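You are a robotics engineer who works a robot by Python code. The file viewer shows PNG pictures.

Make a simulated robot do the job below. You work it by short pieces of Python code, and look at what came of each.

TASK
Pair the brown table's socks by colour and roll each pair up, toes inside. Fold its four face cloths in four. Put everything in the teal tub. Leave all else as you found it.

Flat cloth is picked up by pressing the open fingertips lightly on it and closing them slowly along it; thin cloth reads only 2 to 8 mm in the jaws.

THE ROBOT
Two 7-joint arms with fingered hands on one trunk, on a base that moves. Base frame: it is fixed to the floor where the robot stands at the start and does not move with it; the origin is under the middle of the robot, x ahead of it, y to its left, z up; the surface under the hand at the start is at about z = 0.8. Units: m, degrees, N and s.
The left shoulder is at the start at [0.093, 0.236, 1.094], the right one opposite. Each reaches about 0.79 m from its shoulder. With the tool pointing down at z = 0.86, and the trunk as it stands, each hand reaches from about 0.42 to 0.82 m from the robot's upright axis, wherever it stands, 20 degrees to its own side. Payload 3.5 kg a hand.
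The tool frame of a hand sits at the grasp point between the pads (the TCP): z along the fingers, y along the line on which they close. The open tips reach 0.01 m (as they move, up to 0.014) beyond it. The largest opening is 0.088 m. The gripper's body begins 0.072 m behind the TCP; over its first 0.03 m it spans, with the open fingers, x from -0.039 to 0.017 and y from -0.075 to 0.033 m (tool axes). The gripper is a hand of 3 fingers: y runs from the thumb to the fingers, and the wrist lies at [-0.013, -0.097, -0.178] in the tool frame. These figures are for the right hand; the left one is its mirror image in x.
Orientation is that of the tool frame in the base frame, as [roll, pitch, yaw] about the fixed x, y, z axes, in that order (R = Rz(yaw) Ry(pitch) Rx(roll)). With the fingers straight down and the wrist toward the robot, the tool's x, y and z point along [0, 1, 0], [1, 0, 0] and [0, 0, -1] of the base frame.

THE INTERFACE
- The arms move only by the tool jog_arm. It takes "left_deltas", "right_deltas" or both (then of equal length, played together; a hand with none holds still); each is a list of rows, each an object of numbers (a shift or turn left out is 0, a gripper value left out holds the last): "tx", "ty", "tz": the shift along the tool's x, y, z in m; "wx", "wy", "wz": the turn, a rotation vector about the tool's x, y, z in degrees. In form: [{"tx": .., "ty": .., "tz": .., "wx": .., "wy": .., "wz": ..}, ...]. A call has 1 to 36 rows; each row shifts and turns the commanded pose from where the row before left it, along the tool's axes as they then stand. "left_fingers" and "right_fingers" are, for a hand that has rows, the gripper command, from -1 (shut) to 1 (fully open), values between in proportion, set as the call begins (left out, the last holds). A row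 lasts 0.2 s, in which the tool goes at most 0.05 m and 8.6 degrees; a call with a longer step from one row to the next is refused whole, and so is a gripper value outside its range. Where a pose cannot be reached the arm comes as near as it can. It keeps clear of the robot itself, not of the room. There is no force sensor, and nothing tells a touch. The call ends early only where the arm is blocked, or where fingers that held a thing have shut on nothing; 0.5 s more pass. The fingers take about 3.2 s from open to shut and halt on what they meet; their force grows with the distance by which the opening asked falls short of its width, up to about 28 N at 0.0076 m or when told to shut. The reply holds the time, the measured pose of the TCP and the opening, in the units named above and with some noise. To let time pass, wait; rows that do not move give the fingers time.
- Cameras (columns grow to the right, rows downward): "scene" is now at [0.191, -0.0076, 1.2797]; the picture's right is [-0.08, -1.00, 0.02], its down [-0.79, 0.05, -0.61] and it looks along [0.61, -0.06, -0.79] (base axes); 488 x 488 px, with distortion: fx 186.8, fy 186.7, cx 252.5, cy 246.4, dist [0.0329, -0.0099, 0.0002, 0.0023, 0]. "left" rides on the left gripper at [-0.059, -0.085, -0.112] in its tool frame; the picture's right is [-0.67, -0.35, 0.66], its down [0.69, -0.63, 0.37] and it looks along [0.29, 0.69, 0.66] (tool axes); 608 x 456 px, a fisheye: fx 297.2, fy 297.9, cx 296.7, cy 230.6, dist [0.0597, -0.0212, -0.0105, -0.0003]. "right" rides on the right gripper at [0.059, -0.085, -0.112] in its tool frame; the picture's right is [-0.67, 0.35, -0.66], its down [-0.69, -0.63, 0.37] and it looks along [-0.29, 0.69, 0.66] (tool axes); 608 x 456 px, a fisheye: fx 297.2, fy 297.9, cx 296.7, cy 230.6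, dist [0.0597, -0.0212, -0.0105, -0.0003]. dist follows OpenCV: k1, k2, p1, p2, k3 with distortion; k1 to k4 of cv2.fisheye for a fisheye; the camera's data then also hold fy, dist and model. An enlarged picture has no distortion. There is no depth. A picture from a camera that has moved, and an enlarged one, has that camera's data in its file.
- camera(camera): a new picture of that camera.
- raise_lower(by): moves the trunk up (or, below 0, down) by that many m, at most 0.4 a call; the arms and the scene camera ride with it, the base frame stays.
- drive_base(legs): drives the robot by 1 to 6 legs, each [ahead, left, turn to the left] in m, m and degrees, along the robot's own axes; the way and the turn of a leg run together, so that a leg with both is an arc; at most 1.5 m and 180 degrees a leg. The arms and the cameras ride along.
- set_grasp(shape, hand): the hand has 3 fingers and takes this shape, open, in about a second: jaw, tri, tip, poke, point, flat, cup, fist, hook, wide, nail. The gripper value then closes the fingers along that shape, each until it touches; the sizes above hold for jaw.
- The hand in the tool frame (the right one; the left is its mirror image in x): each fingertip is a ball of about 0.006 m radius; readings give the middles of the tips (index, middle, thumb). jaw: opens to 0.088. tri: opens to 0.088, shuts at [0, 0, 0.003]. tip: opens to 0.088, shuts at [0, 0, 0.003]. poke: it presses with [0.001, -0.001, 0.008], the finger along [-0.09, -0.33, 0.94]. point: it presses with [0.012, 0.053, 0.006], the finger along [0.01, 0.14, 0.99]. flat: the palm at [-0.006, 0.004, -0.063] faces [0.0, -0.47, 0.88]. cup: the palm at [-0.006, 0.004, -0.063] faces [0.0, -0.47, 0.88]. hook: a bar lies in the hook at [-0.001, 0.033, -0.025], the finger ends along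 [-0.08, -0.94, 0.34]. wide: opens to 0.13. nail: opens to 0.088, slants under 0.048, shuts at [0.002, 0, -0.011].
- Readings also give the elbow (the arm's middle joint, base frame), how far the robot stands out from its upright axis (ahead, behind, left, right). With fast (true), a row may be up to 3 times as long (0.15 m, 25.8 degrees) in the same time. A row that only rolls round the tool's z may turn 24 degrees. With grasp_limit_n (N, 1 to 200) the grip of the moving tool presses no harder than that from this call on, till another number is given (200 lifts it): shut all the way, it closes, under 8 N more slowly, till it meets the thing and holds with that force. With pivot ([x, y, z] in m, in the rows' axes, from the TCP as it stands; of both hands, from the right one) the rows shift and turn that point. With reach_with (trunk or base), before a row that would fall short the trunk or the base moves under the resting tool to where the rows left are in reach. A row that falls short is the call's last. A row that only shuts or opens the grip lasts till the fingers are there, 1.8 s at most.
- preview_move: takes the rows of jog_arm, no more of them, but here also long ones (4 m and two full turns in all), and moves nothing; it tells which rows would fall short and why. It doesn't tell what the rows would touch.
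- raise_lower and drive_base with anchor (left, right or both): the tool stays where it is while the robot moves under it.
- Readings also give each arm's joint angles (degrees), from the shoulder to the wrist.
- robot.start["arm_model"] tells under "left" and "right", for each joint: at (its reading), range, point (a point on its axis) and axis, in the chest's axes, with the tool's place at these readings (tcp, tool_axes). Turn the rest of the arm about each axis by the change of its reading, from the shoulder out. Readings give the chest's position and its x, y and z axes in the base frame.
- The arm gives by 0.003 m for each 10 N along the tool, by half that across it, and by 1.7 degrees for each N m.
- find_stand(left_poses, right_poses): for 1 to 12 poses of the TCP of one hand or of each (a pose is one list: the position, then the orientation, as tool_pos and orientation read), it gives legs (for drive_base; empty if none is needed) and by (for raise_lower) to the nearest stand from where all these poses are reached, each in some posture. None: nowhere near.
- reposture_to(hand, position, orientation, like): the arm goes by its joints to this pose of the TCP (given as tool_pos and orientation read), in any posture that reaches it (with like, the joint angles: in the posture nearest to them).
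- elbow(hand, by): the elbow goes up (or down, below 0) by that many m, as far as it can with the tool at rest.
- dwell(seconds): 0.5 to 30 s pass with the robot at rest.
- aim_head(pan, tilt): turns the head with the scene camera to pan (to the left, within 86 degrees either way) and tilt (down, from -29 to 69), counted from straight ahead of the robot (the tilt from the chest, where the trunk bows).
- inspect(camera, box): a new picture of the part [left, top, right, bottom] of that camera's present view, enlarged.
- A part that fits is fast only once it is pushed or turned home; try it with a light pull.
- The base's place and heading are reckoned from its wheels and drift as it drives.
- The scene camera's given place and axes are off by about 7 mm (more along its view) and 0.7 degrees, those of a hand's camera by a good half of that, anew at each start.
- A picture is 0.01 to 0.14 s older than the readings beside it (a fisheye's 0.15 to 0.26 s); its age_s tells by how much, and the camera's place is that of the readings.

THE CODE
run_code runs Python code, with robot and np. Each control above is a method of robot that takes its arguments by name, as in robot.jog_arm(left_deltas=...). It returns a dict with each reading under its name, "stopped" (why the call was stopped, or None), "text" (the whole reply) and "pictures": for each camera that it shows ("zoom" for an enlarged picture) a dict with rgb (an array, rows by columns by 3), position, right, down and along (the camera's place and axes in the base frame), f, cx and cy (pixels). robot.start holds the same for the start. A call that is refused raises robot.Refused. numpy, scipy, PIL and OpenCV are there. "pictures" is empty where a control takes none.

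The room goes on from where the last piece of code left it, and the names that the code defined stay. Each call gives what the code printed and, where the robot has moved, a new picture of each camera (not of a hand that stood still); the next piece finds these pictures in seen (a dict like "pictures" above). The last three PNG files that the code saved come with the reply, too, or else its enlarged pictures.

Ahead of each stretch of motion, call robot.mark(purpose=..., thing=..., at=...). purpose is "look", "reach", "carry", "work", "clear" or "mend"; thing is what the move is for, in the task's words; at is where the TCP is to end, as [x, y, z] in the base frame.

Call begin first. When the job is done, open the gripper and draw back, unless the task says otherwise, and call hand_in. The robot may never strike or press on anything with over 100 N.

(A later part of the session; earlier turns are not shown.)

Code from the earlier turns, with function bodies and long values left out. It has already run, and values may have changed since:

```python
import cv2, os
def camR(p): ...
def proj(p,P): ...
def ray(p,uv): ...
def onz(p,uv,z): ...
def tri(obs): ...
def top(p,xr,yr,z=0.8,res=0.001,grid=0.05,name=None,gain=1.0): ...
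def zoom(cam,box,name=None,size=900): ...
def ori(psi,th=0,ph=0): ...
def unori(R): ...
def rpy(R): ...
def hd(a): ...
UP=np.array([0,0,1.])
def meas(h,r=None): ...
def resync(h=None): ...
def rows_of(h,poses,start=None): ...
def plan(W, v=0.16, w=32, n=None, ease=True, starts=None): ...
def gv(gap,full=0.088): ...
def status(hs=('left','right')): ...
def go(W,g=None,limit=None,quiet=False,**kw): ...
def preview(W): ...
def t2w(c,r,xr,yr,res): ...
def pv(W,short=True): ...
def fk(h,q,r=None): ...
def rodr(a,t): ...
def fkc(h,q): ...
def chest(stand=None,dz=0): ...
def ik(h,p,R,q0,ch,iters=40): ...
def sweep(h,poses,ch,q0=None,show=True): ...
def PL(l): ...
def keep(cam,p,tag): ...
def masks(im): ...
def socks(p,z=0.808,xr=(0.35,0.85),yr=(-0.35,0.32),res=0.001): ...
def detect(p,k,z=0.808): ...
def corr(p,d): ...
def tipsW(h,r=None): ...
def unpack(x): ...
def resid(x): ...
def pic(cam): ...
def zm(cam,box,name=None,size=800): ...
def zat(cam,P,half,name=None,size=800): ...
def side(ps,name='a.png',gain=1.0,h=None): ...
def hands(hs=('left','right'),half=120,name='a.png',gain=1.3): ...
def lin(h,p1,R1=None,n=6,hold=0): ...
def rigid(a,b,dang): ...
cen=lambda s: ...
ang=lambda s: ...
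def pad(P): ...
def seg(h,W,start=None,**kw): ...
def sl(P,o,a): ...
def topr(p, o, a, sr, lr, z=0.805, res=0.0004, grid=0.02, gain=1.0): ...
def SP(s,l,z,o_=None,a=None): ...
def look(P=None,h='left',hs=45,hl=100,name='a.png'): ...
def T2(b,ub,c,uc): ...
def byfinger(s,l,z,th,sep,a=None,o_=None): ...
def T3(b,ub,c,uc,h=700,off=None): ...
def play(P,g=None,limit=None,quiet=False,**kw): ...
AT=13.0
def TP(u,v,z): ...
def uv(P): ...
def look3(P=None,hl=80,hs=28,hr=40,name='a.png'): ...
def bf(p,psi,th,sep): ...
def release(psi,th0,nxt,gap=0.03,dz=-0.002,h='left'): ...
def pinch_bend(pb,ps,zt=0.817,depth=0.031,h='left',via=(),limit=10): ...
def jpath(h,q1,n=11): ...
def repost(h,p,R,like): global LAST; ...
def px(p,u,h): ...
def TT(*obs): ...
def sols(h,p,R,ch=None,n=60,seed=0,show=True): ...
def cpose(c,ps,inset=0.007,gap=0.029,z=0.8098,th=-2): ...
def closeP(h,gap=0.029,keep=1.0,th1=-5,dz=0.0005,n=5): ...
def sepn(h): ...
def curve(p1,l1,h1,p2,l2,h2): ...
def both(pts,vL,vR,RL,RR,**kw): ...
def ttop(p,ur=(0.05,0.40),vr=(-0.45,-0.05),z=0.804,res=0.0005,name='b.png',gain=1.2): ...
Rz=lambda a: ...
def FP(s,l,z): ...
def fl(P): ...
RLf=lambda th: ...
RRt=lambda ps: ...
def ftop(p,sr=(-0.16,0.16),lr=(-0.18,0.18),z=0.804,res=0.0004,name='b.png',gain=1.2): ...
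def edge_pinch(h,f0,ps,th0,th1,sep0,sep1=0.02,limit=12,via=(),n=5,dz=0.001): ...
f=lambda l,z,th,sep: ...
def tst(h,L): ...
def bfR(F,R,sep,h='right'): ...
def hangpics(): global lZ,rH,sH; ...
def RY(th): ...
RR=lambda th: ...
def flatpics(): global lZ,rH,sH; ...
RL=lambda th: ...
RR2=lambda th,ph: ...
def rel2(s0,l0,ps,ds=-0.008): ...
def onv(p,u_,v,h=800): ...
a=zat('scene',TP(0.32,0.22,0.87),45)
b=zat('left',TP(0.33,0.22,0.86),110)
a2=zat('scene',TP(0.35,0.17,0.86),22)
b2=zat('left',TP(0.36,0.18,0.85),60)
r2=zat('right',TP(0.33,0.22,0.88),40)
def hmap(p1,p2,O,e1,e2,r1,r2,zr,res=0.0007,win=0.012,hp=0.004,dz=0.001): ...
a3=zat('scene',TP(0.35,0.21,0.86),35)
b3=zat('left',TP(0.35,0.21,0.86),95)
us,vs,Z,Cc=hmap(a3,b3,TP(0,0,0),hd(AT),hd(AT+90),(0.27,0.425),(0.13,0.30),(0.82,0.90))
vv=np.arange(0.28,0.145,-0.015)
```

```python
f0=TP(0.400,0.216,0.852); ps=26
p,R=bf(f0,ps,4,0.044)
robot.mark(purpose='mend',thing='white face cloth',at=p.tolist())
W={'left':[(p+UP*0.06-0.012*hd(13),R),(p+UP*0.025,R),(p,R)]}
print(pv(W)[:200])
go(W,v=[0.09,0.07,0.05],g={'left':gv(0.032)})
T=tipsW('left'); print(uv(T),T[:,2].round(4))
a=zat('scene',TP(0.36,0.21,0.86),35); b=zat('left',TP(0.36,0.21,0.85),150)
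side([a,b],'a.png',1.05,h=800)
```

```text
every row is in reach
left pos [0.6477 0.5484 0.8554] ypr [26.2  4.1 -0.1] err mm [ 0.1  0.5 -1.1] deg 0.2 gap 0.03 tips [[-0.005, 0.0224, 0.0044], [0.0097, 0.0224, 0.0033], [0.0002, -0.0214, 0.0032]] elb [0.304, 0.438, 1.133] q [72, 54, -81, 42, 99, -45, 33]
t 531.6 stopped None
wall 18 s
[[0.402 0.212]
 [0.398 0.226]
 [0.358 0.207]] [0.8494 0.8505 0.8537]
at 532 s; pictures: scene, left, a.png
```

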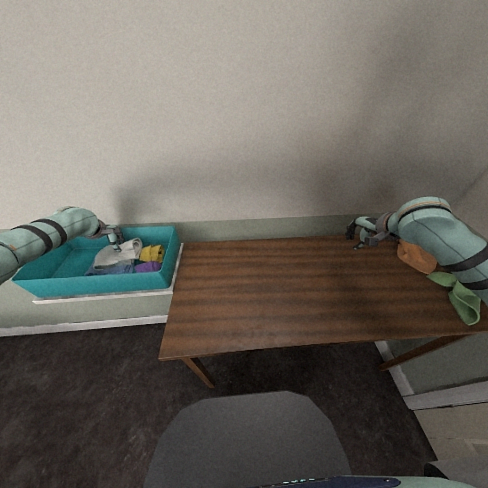

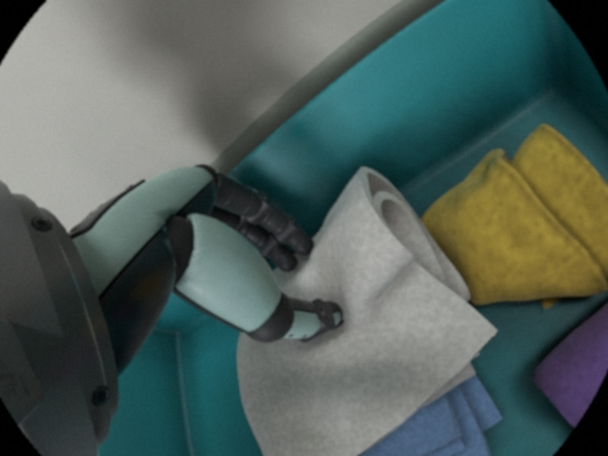

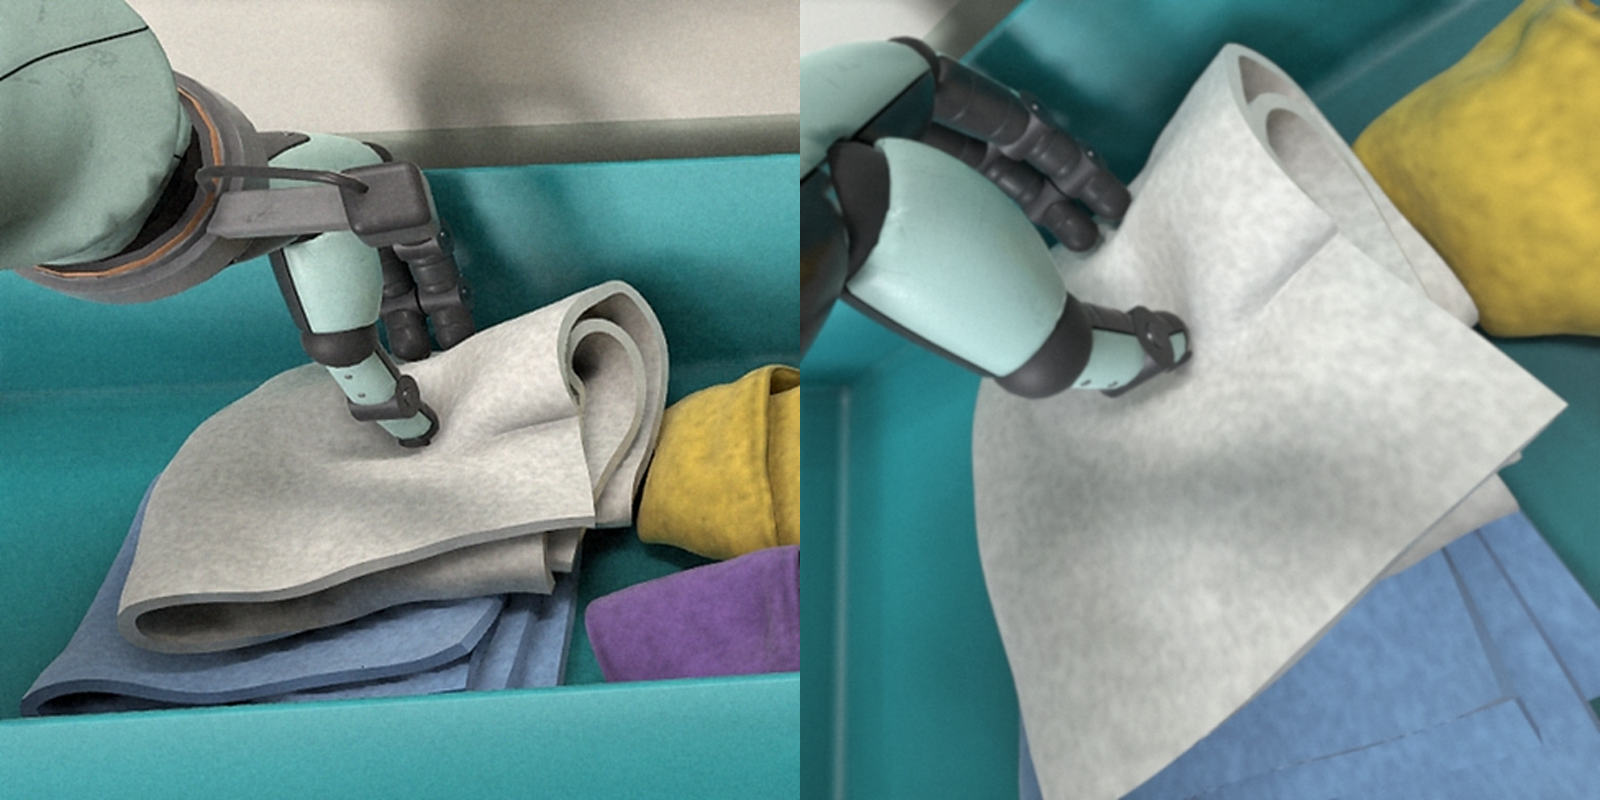

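```python
n=6; sep0,sep1=0.044,0.027
P=[bf(f0-(sep0-sep1)*u*hd(ps)-UP*0.006*np.sqrt(u),ps,4+13*u,sep0-(sep0-sep1)*u) for u in np.arange(1,n+1)/n]
play({'left':P+[P[-1]]},g={'left':-1},limit=9); print(sepn('left'))
T=tipsW('left'); print(uv(T),T[:,2].round(4))
a=zat('scene',TP(0.36,0.21,0.86),35); b=zat('left',TP(0.36,0.21,0.85),150)
side([a,b],'a.png',1.05,h=800)
```

```text
left pos [0.6418 0.5452 0.8522] ypr [26.  13.4 -0.1] err mm [ 0.7  0.5 -0.6] deg 3.6 gap 0.0 tips [[-0.0055, 0.0037, 0.0044], [0.01, 0.0038, 0.004], [0.0008, -0.0133, 0.0035]] elb [0.356, 0.372, 1.116] q [75, 39, -74, 9, 115, -61, 12]
t 533.7 stopped None
wall 27 s
SHORT left 
(array([18.2, 19.4]), 0.0)
[[0.376 0.205]
 [0.373 0.22 ]
 [0.359 0.207]] [0.8471 0.8474 0.8519]
at 534 s; pictures: scene, left, a.png
```

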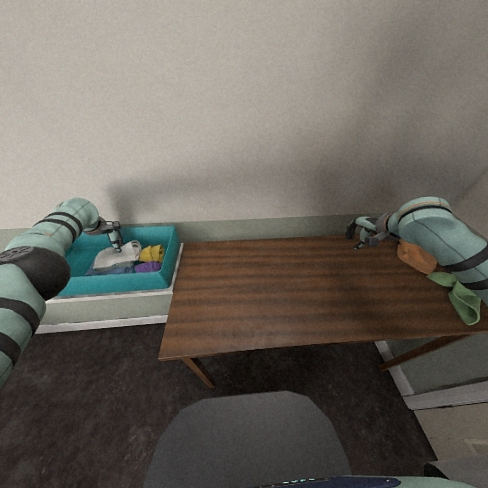

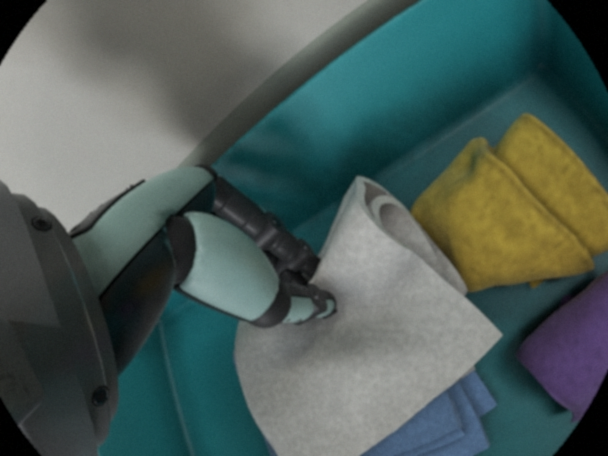

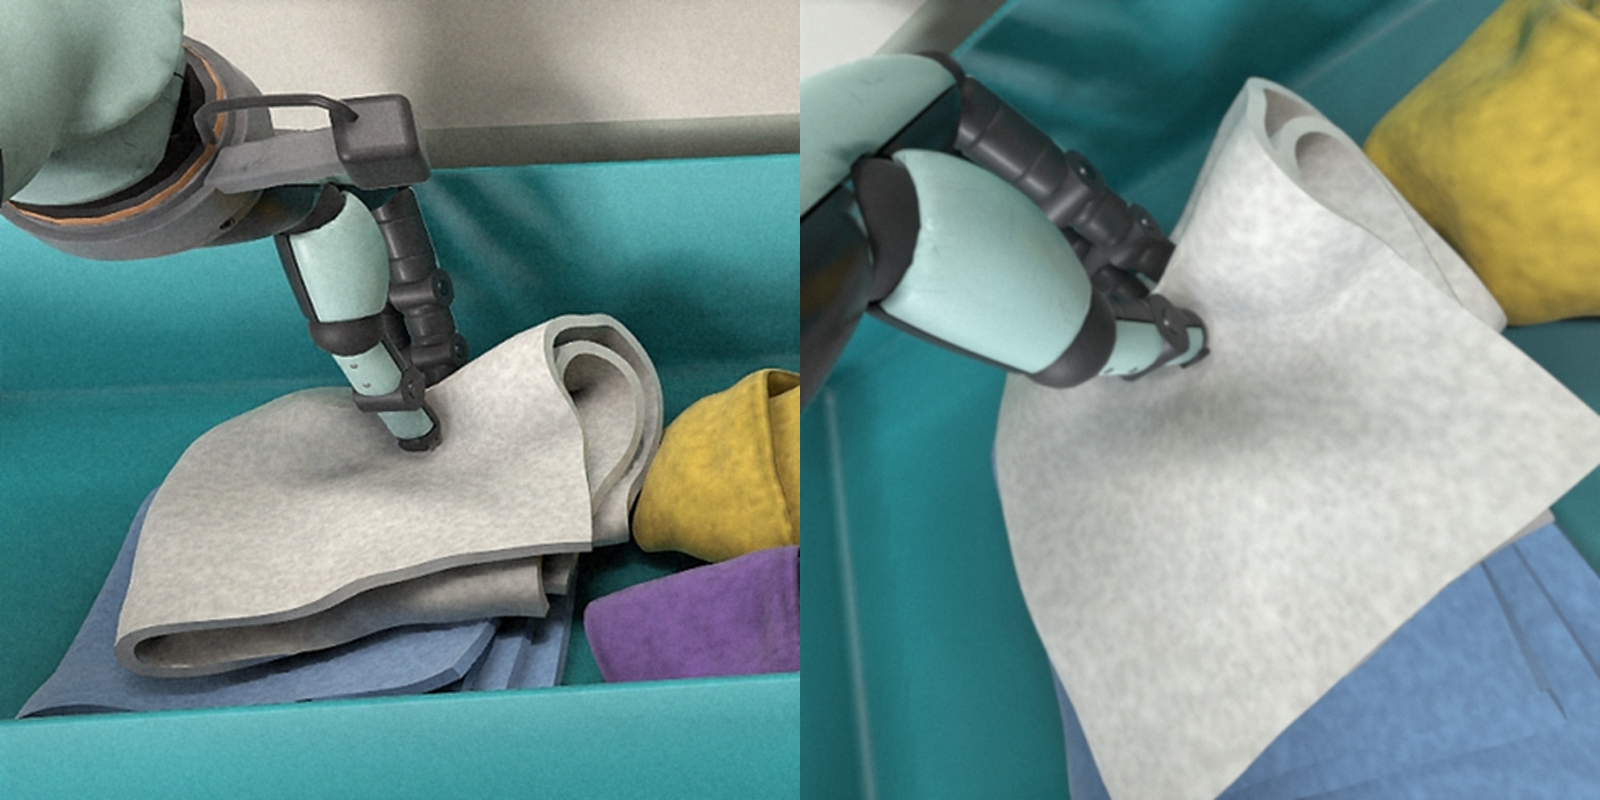

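```python
W={'left':[(TP(0.355,0.213,0.885),ori(27,13)),(TP(0.322,0.222,0.94),ori(26,17)),(TP(0.292,0.228,0.985),ori(24,24))]}
print(pv(W)[:300])
go(W,v=0.08,w=22); print(sepn('left'))
a=zat('scene',TP(0.30,0.22,0.92),45); b=zat('left',TP(0.29,0.22,0.9),130)
side([a,b],'a.png',1.05,h=800)
r2=zat('right',TP(0.30,0.22,0.93),40); side([r2],'b.png',1.3,h=600)
```

```text
every row is in reach
left pos [0.557  0.5438 0.9857] ypr [24.  23.8  0.2] err mm [-2.2 -1.   0.7] deg 0.3 gap 0.0 tips [[-0.0052, 0.0035, 0.0044], [0.0098, 0.0029, 0.0041], [0.0002, -0.0155, 0.0038]] elb [0.256, 0.475, 1.218] q [84, 72, -82, 59, 122, -84, 40]
t 536.5 stopped None
wall 27 s
(array([19.8, 20.8]), 0.0)
at 538 s; pictures: scene, left, a.png, b.png
```

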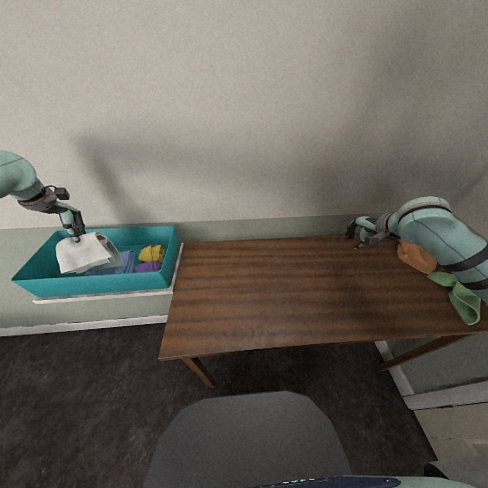

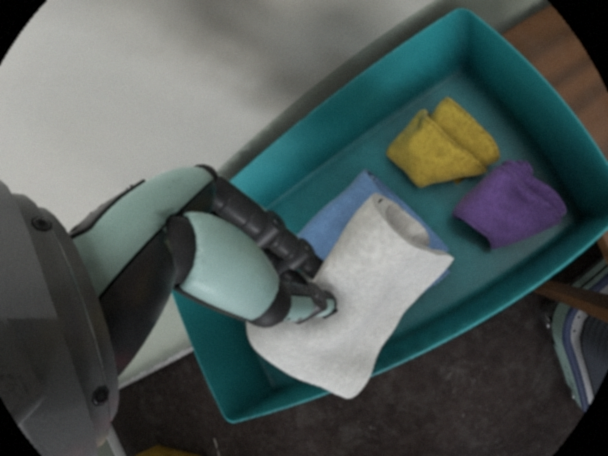

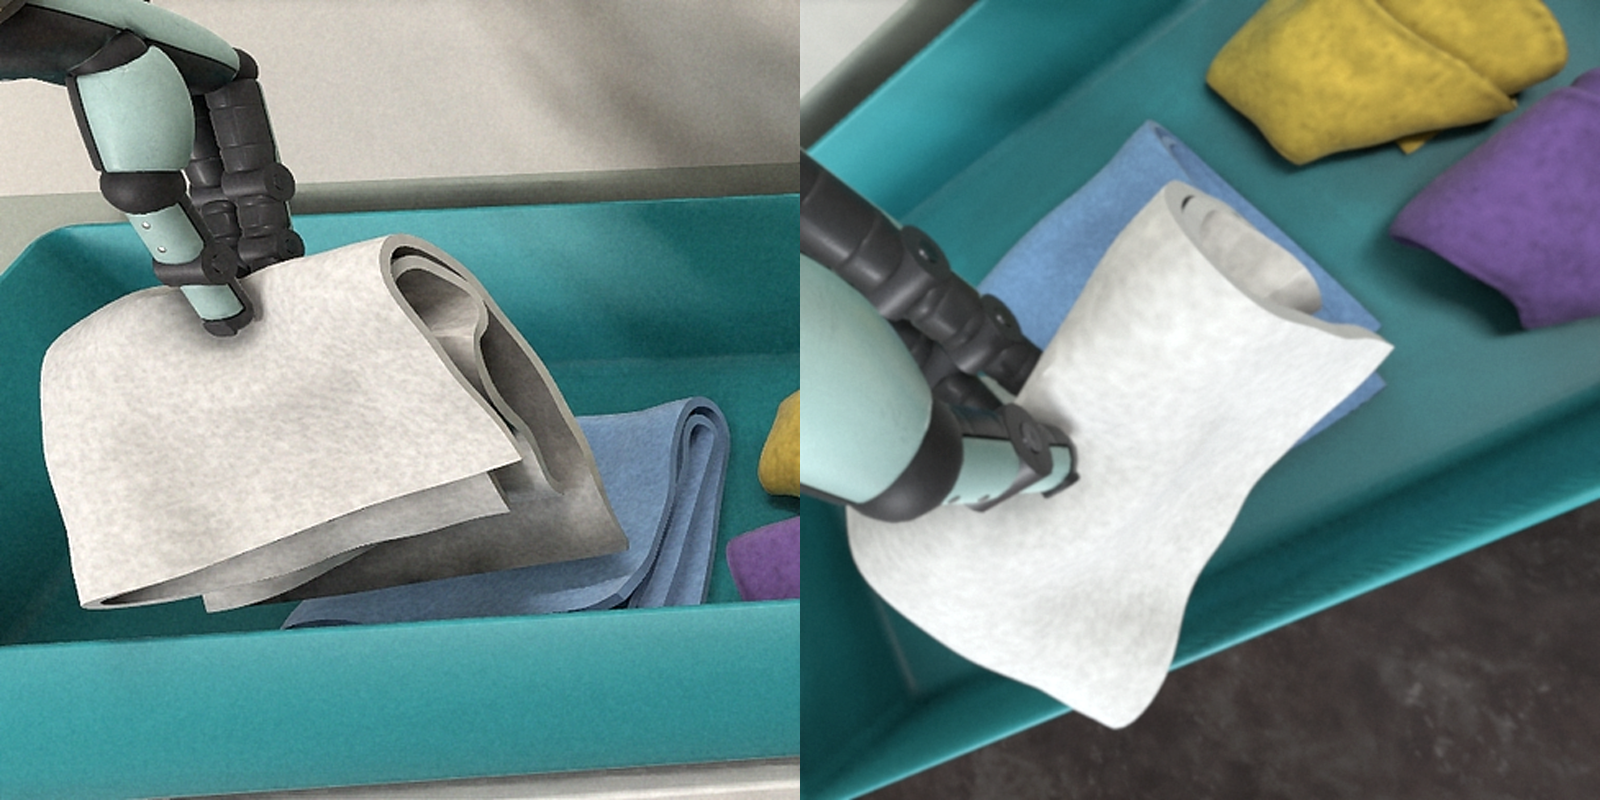

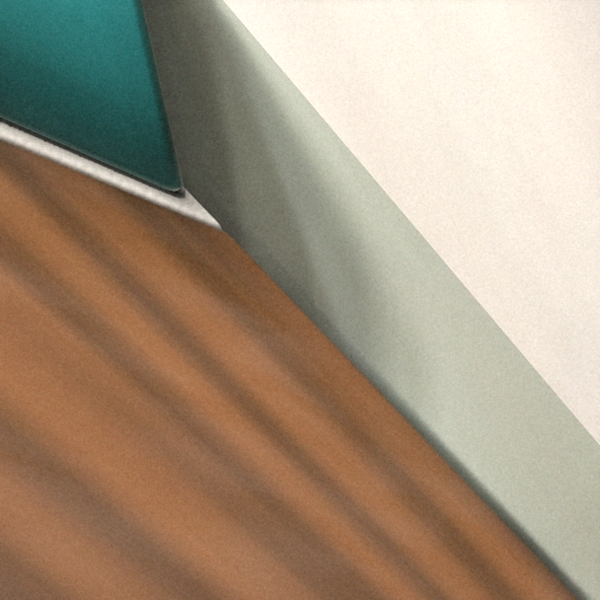

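```python
for nm,u1,u2 in [('c1',(521,460),(592,347)),('tl',(88,607),(322,727)),('spR',(393,236),(372,183))]:
    X,e=TT((a,u1,800),(b,u2,800)); print(nm,uv(X),X[2].round(3),round(e,4))
for nm,u1 in [('c2',(510,512)),('c3',(560,492)),('c4',(628,545))]:
    print(nm,[onv(a,u1,v) for v in (0.15,0.165,0.18)])
print('bl',[onv(a,(206,610),v) for v in (0.27,0.285,0.30)])
a2=zat('scene',TP(0.27,0.18,0.91),20); a3=zat('scene',TP(0.25,0.25,0.89),20)
side([a3,a2],'a.png',1.15,h=800)
b2=zat('left',TP(0.28,0.17,0.92),45); side([b2],'b.png',0.95,h=700)
```

```text
c1 [[0.262 0.161]] 0.926 0.0003
tl [[0.208 0.269]] 0.927 0.0016
spR [[0.301 0.178]] 0.999 0.003
c2 [([0.233, 0.15], np.float64(0.932)), ([0.248, 0.165], np.float64(0.915)), ([0.263, 0.18], np.float64(0.897))]
c3 [([0.255, 0.15], np.float64(0.916)), ([0.27, 0.165], np.float64(0.898)), ([0.286, 0.18], np.float64(0.88))]
c4 [([0.263, 0.15], np.float64(0.874)), ([0.28, 0.165], np.float64(0.855)), ([0.296, 0.18], np.float64(0.835))]
bl [([0.232, 0.27], np.float64(0.892)), ([0.243, 0.285], np.float64(0.877)), ([0.254, 0.3], np.float64(0.863))]
at 538 s; pictures: a.png, b.png
```

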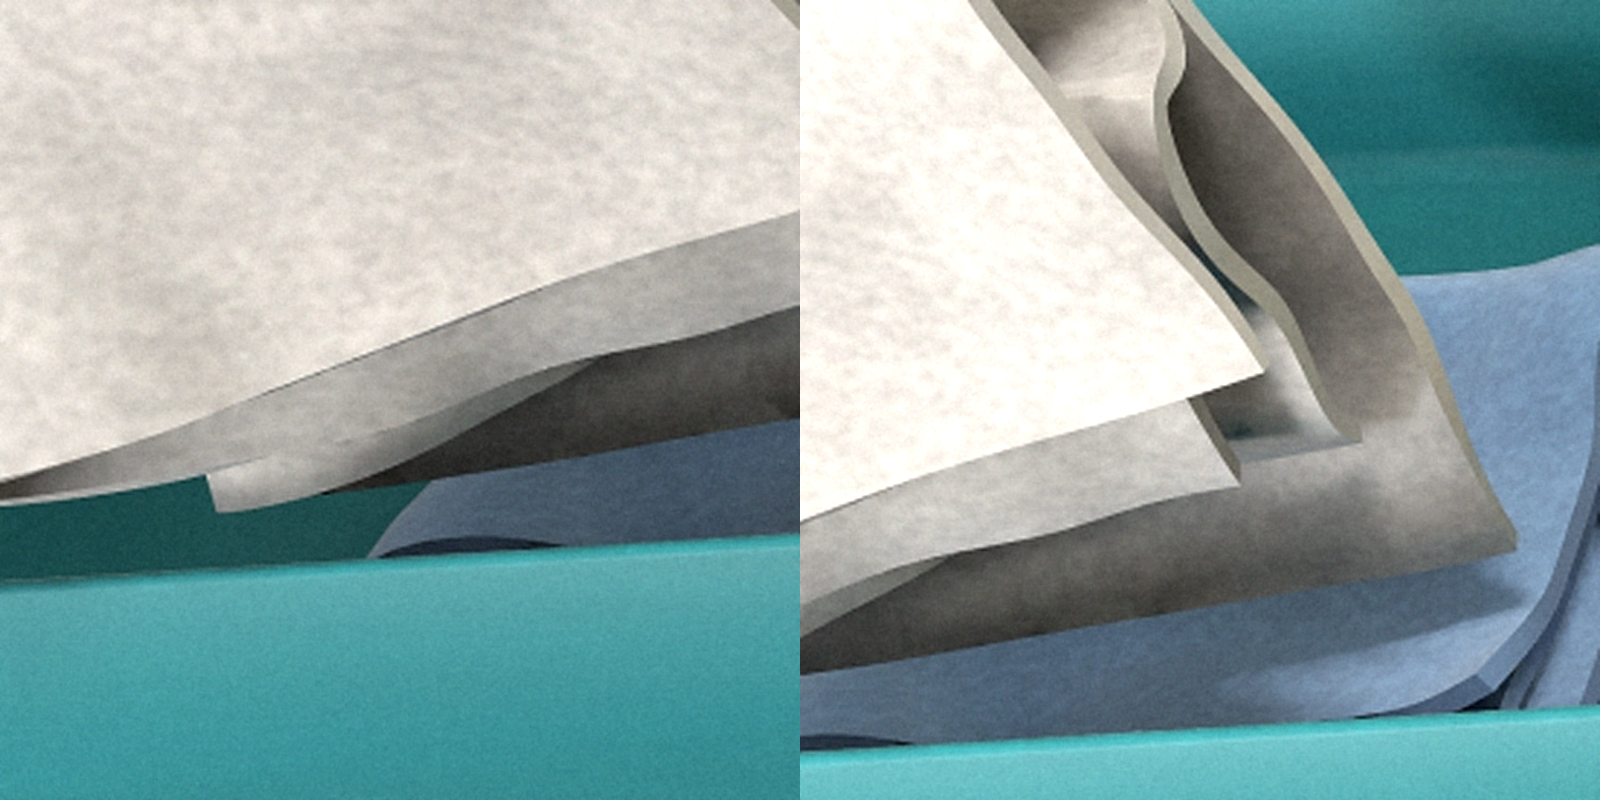

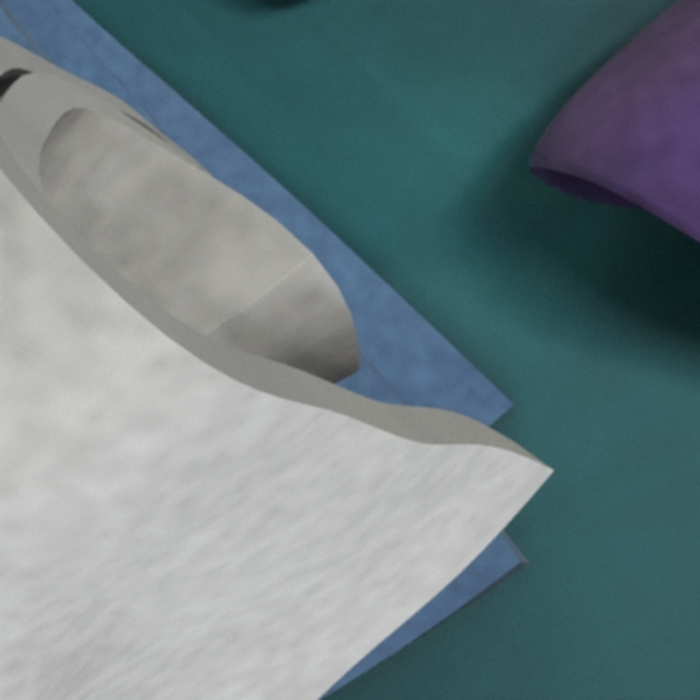

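```python
W={'left':[(TP(0.301,0.232,0.964),ori(15,21)),(TP(0.305,0.233,0.935),ori(15,21))]}
t=pv(W); print(t[:300])
sweep('left',W['left']+[(TP(0.32,0.233,0.905),ori(16,21)),(TP(0.345,0.233,0.865),ori(18,14))],chest())
```

```text
every row is in reach
l [0.567 0.551 0.964] [15. 21.  0.] err 0.000 [72, 66, -60, 53, 112, -87, 29] elb [0.26 0.47 1.17] wr [0.54 0.56 1.16]
l [0.571 0.553 0.935] [15. 21.  0.] err 0.000 [66, 62, -50, 50, 105, -87, 28] elb [0.27 0.47 1.14] wr [0.54 0.56 1.14]
l [0.585 0.556 0.905] [16. 21.  0.] err 0.000 [66, 54, -43, 38, 97, -86, 22] elb [0.29 0.44 1.12] wr [0.56 0.56 1.11]
l [0.61  0.562 0.865] [18. 14.  0.] err 0.000 [63, 48, -39, 32, 88, -72, 15] elb [0.3  0.43 1.1 ] wr [0.56 0.56 1.06]
at 538 s; pictures: scene
```

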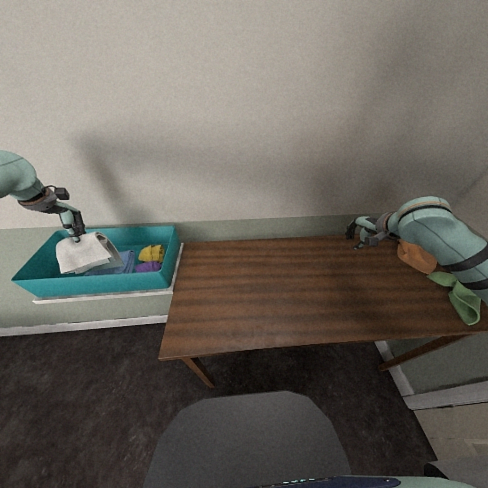

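```python
robot.mark(purpose='mend',thing='white face cloth',at=TP(0.345,0.233,0.865).tolist())
go(W,v=0.05,w=18); print(sepn('left'))
a=zat('scene',TP(0.30,0.22,0.88),38); b=zat('left',TP(0.29,0.21,0.88),130)
side([a,b],'a.png',1.05,h=800)
```

```text
left pos [0.5692 0.5518 0.9346] ypr [14.8 20.9 -0.1] err mm [-1.6 -0.8 -0.4] deg 0.2 gap 0.0 tips [[-0.0047, 0.0041, 0.0033], [0.0098, 0.0029, 0.0041], [0.0007, -0.0142, 0.0043]] elb [0.266, 0.472, 1.186] q [77, 68, -78, 53, 120, -74, 24]
t 539.9 stopped None
wall 10 s
(array([19.1, 19.4]), 0.0)
at 540 s; pictures: scene, left, a.png
```

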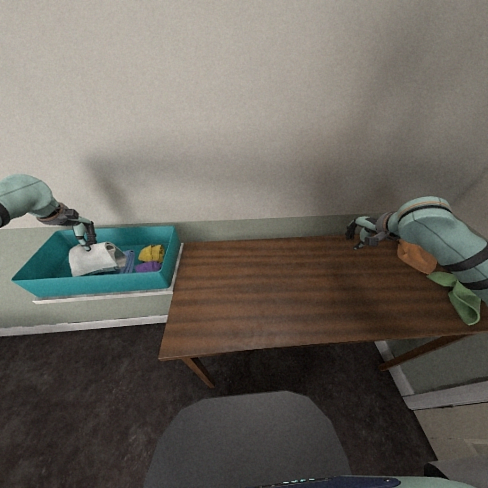

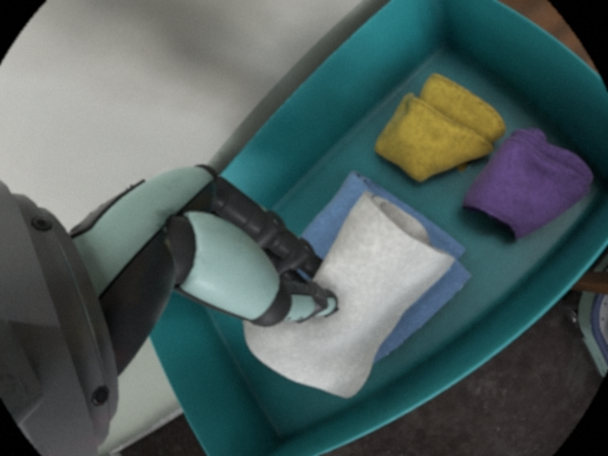

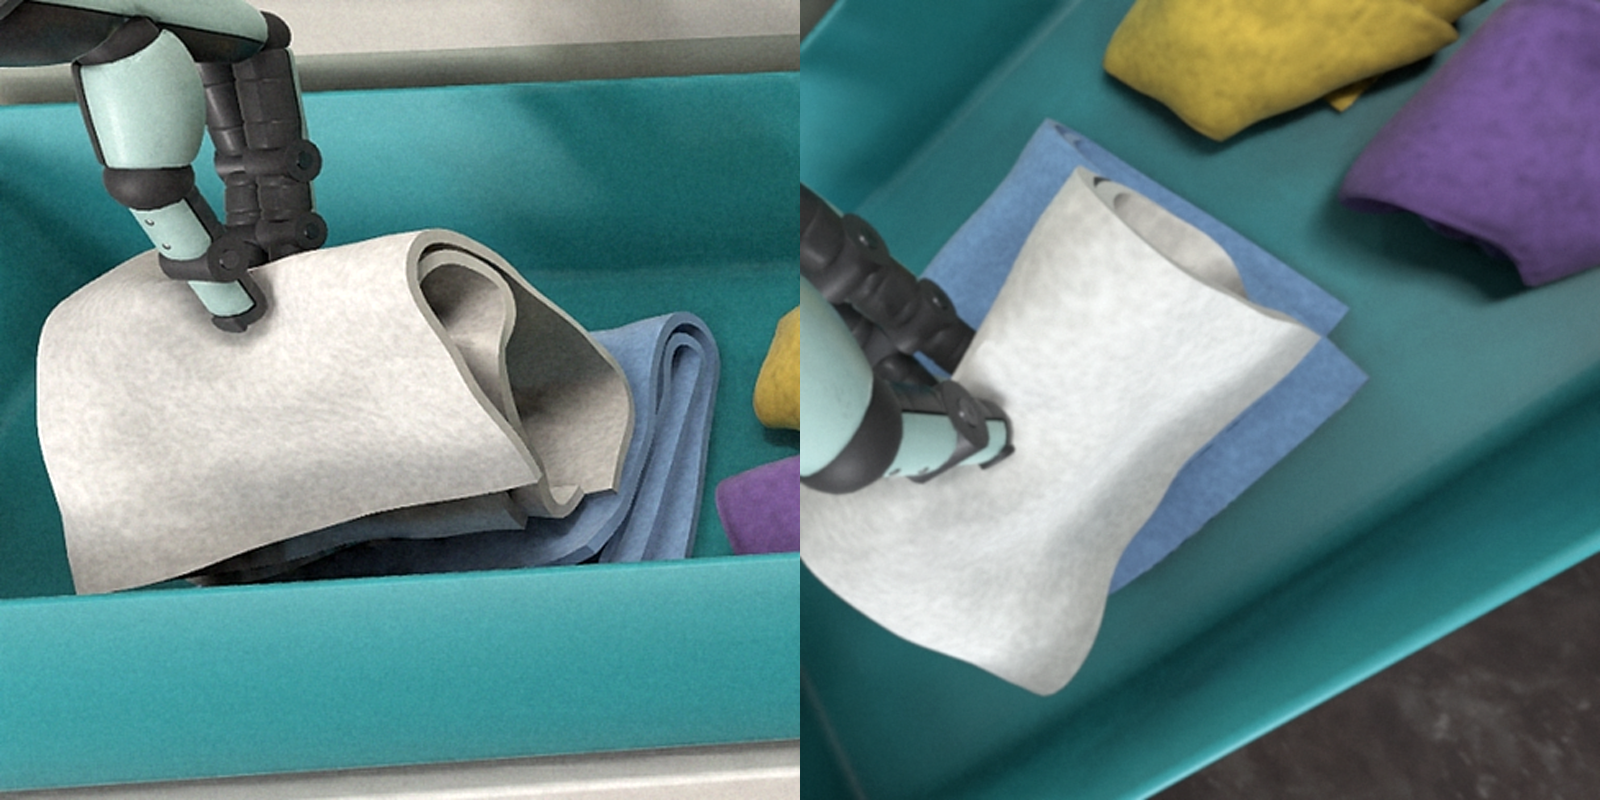

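```python
a2=zat('scene',TP(0.29,0.18,0.86),16); a3=zat('scene',TP(0.26,0.25,0.86),20)
side([a3,a2],'a.png',1.35,h=800)
print('c4',uv(onz(a,px(a,[(614,490)],800),0.838)),'c3 tip',uv(onz(a,px(a,[(580,492)],800),0.842)),'c3 bend',uv(onz(a,px(a,[(556,517)],800),0.842)))
print('c2',[onv(a,(525,527),v) for v in (0.165,0.175,0.185)])
for nm,u1,u2 in [('c1',(541,480),(519,337)),('tl',(78,600),(245,693))]:
    X,e=TT((a,u1,800),(b,u2,800)); print(nm,uv(X),X[2].round(3),round(e,4))
```

```text
c4 [[0.292 0.173]] c3 tip [[0.289 0.18 ]] c3 bend [[0.279 0.184]]
c2 [([0.248, 0.165], np.float64(0.877)), ([0.258, 0.175], np.float64(0.864)), ([0.268, 0.185], np.float64(0.852))]
c1 [[0.266 0.169]] 0.875 0.0014
tl [[0.233 0.287]] 0.873 0.0006
at 541 s; pictures: a.png
```

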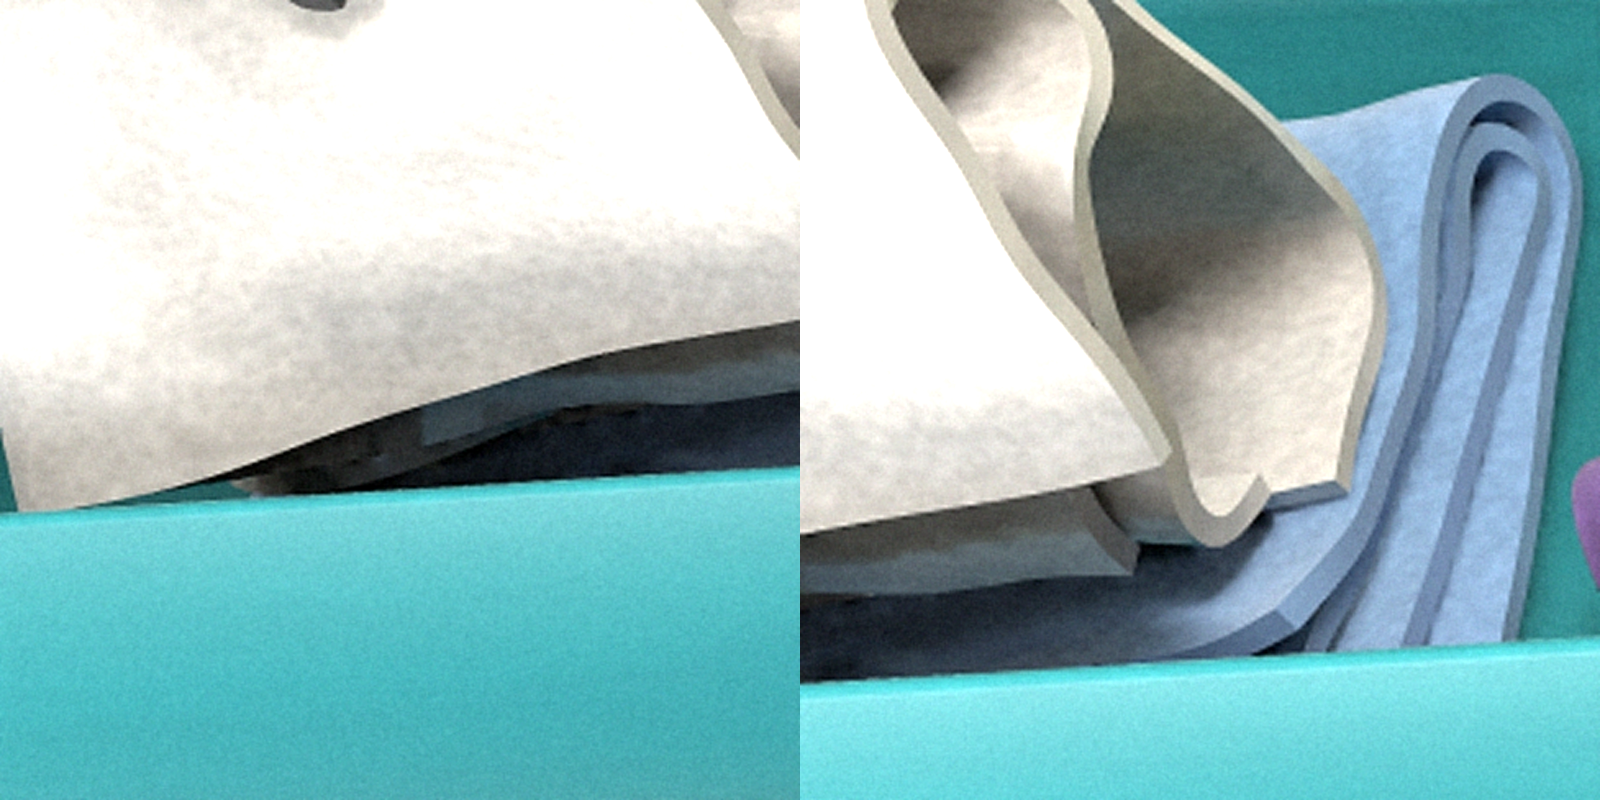

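```python
W={'left':[(TP(0.300,0.233,0.962),ori(15,21)),(TP(0.288,0.232,0.977),ori(15,21)),(TP(0.272,0.231,0.976),ori(15,21)),(TP(0.273,0.231,0.965),ori(15,21)),(TP(0.292,0.232,0.949),ori(15,21)),(TP(0.318,0.234,0.931),ori(15,21))]}
print(pv(W)[:200])
go(W,v=0.05,w=18); print(sepn('left'))
a=zat('scene',TP(0.30,0.22,0.88),38); b=zat('left',TP(0.29,0.21,0.88),130)
side([a,b],'a.png',1.05,h=800)
a2=zat('scene',TP(0.28,0.18,0.86),16); a3=zat('scene',TP(0.26,0.25,0.86),20)
side([a3,a2],'b.png',1.3,h=800)
```

```text
every row is in reach
left pos [0.5814 0.5558 0.9309] ypr [14.8 20.9 -0.1] err mm [-1.8 -0.7 -0.1] deg 0.2 gap 0.0 tips [[-0.0047, 0.0041, 0.0033], [0.0098, 0.0029, 0.0041], [0.0007, -0.0142, 0.0043]] elb [0.283, 0.46, 1.18] q [78, 64, -79, 46, 121, -75, 21]
t 544.0 stopped None
wall 20 s
(array([19.1, 19.4]), 0.0)
at 544 s; pictures: scene, left, a.png, b.png
```

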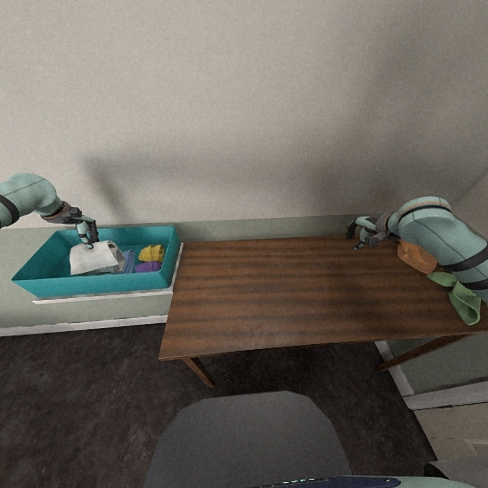

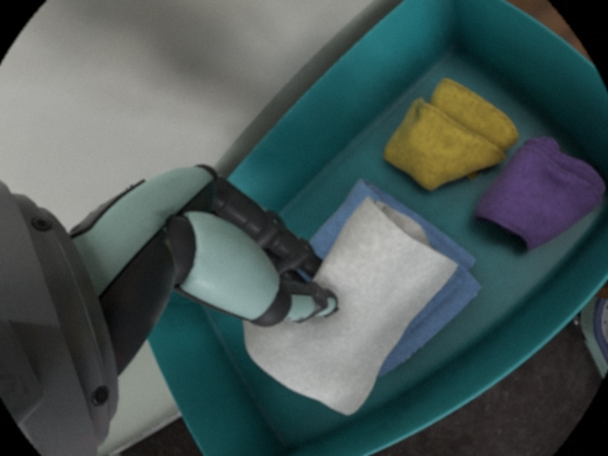

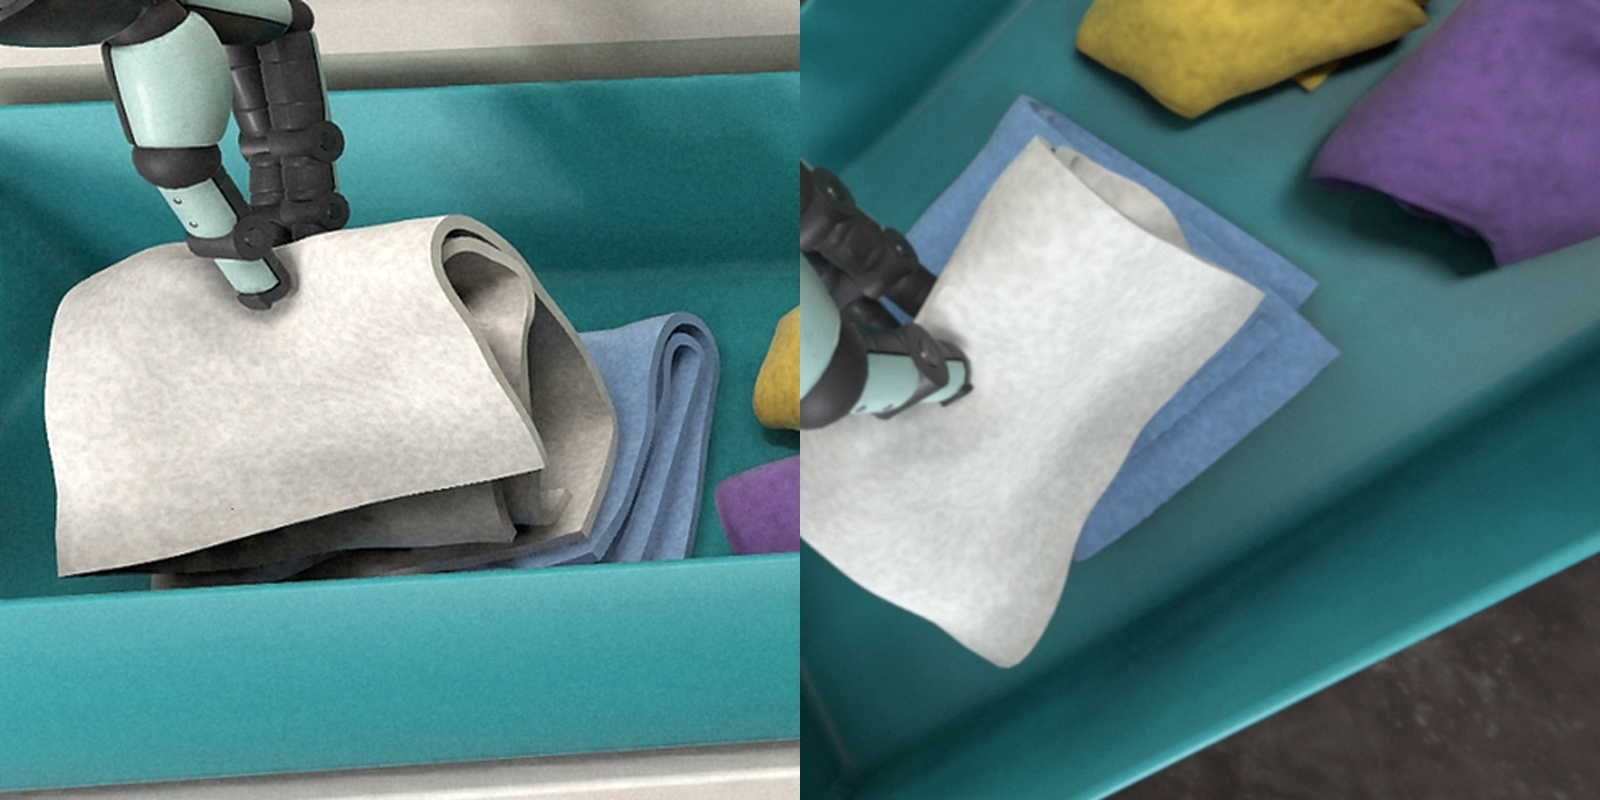

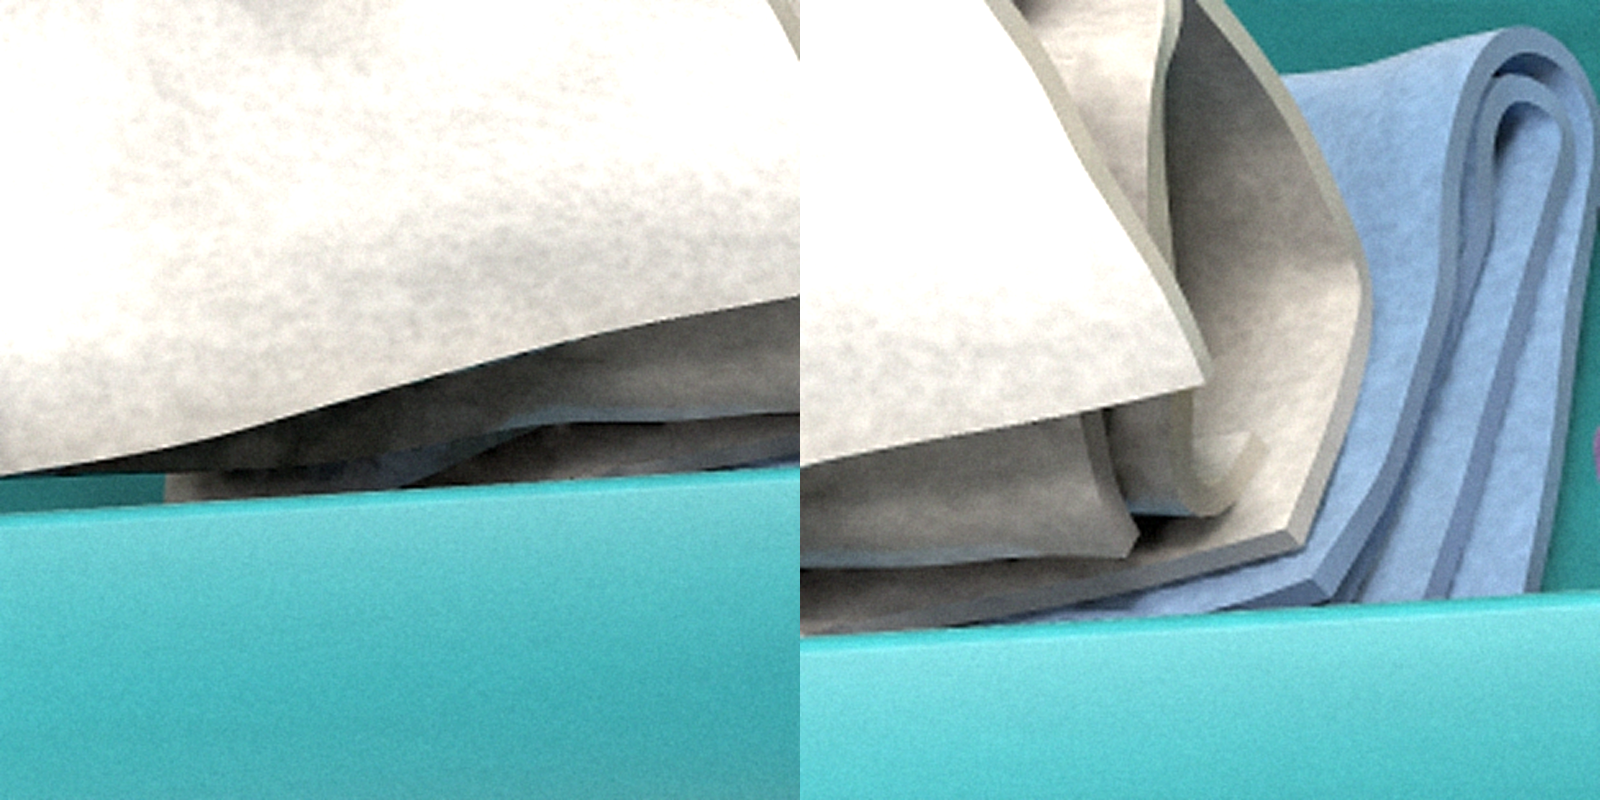

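```python
print('c4',uv(onz(a,px(a,[(585,531)],800),0.842)),'c3 tip',uv(onz(a,px(a,[(568,490)],800),0.845)),'c3 bend',uv(onz(a,px(a,[(545,522)],800),0.845)))
W={'left':[(TP(0.340,0.235,0.937),ori(16,16)),(TP(0.362,0.236,0.936),ori(17,11))]}
t=pv(W); print(t[:200])
if t.startswith('every'):
    go(W,v=0.05,w=18); print(sepn('left'))
    a=zat('scene',TP(0.31,0.22,0.88),38); b=zat('left',TP(0.30,0.21,0.87),130)
    side([a,b],'a.png',1.05,h=800)
    a2=zat('scene',TP(0.29,0.18,0.86),16); a3=zat('scene',TP(0.27,0.25,0.86),20)
    side([a3,a2],'b.png',1.3,h=800)
```

```text
c4 [[0.272 0.173]] c3 tip [[0.288 0.182]] c3 bend [[0.275 0.185]]
every row is in reach
left pos [0.6236 0.5674 0.9361] ypr [16.8 10.6  0. ] err mm [-2.  -1.   0.1] deg 0.4 gap 0.0 tips [[-0.0047, 0.0041, 0.0033], [0.0097, 0.004, 0.0045], [0.0007, -0.0142, 0.0043]] elb [0.294, 0.452, 1.173] q [77, 61, -77, 42, 115, -64, 18]
t 545.6 stopped None
wall 9 s
(array([19.1, 20.3]), 0.0)
at 547 s; pictures: scene, left, a.png, b.png
```

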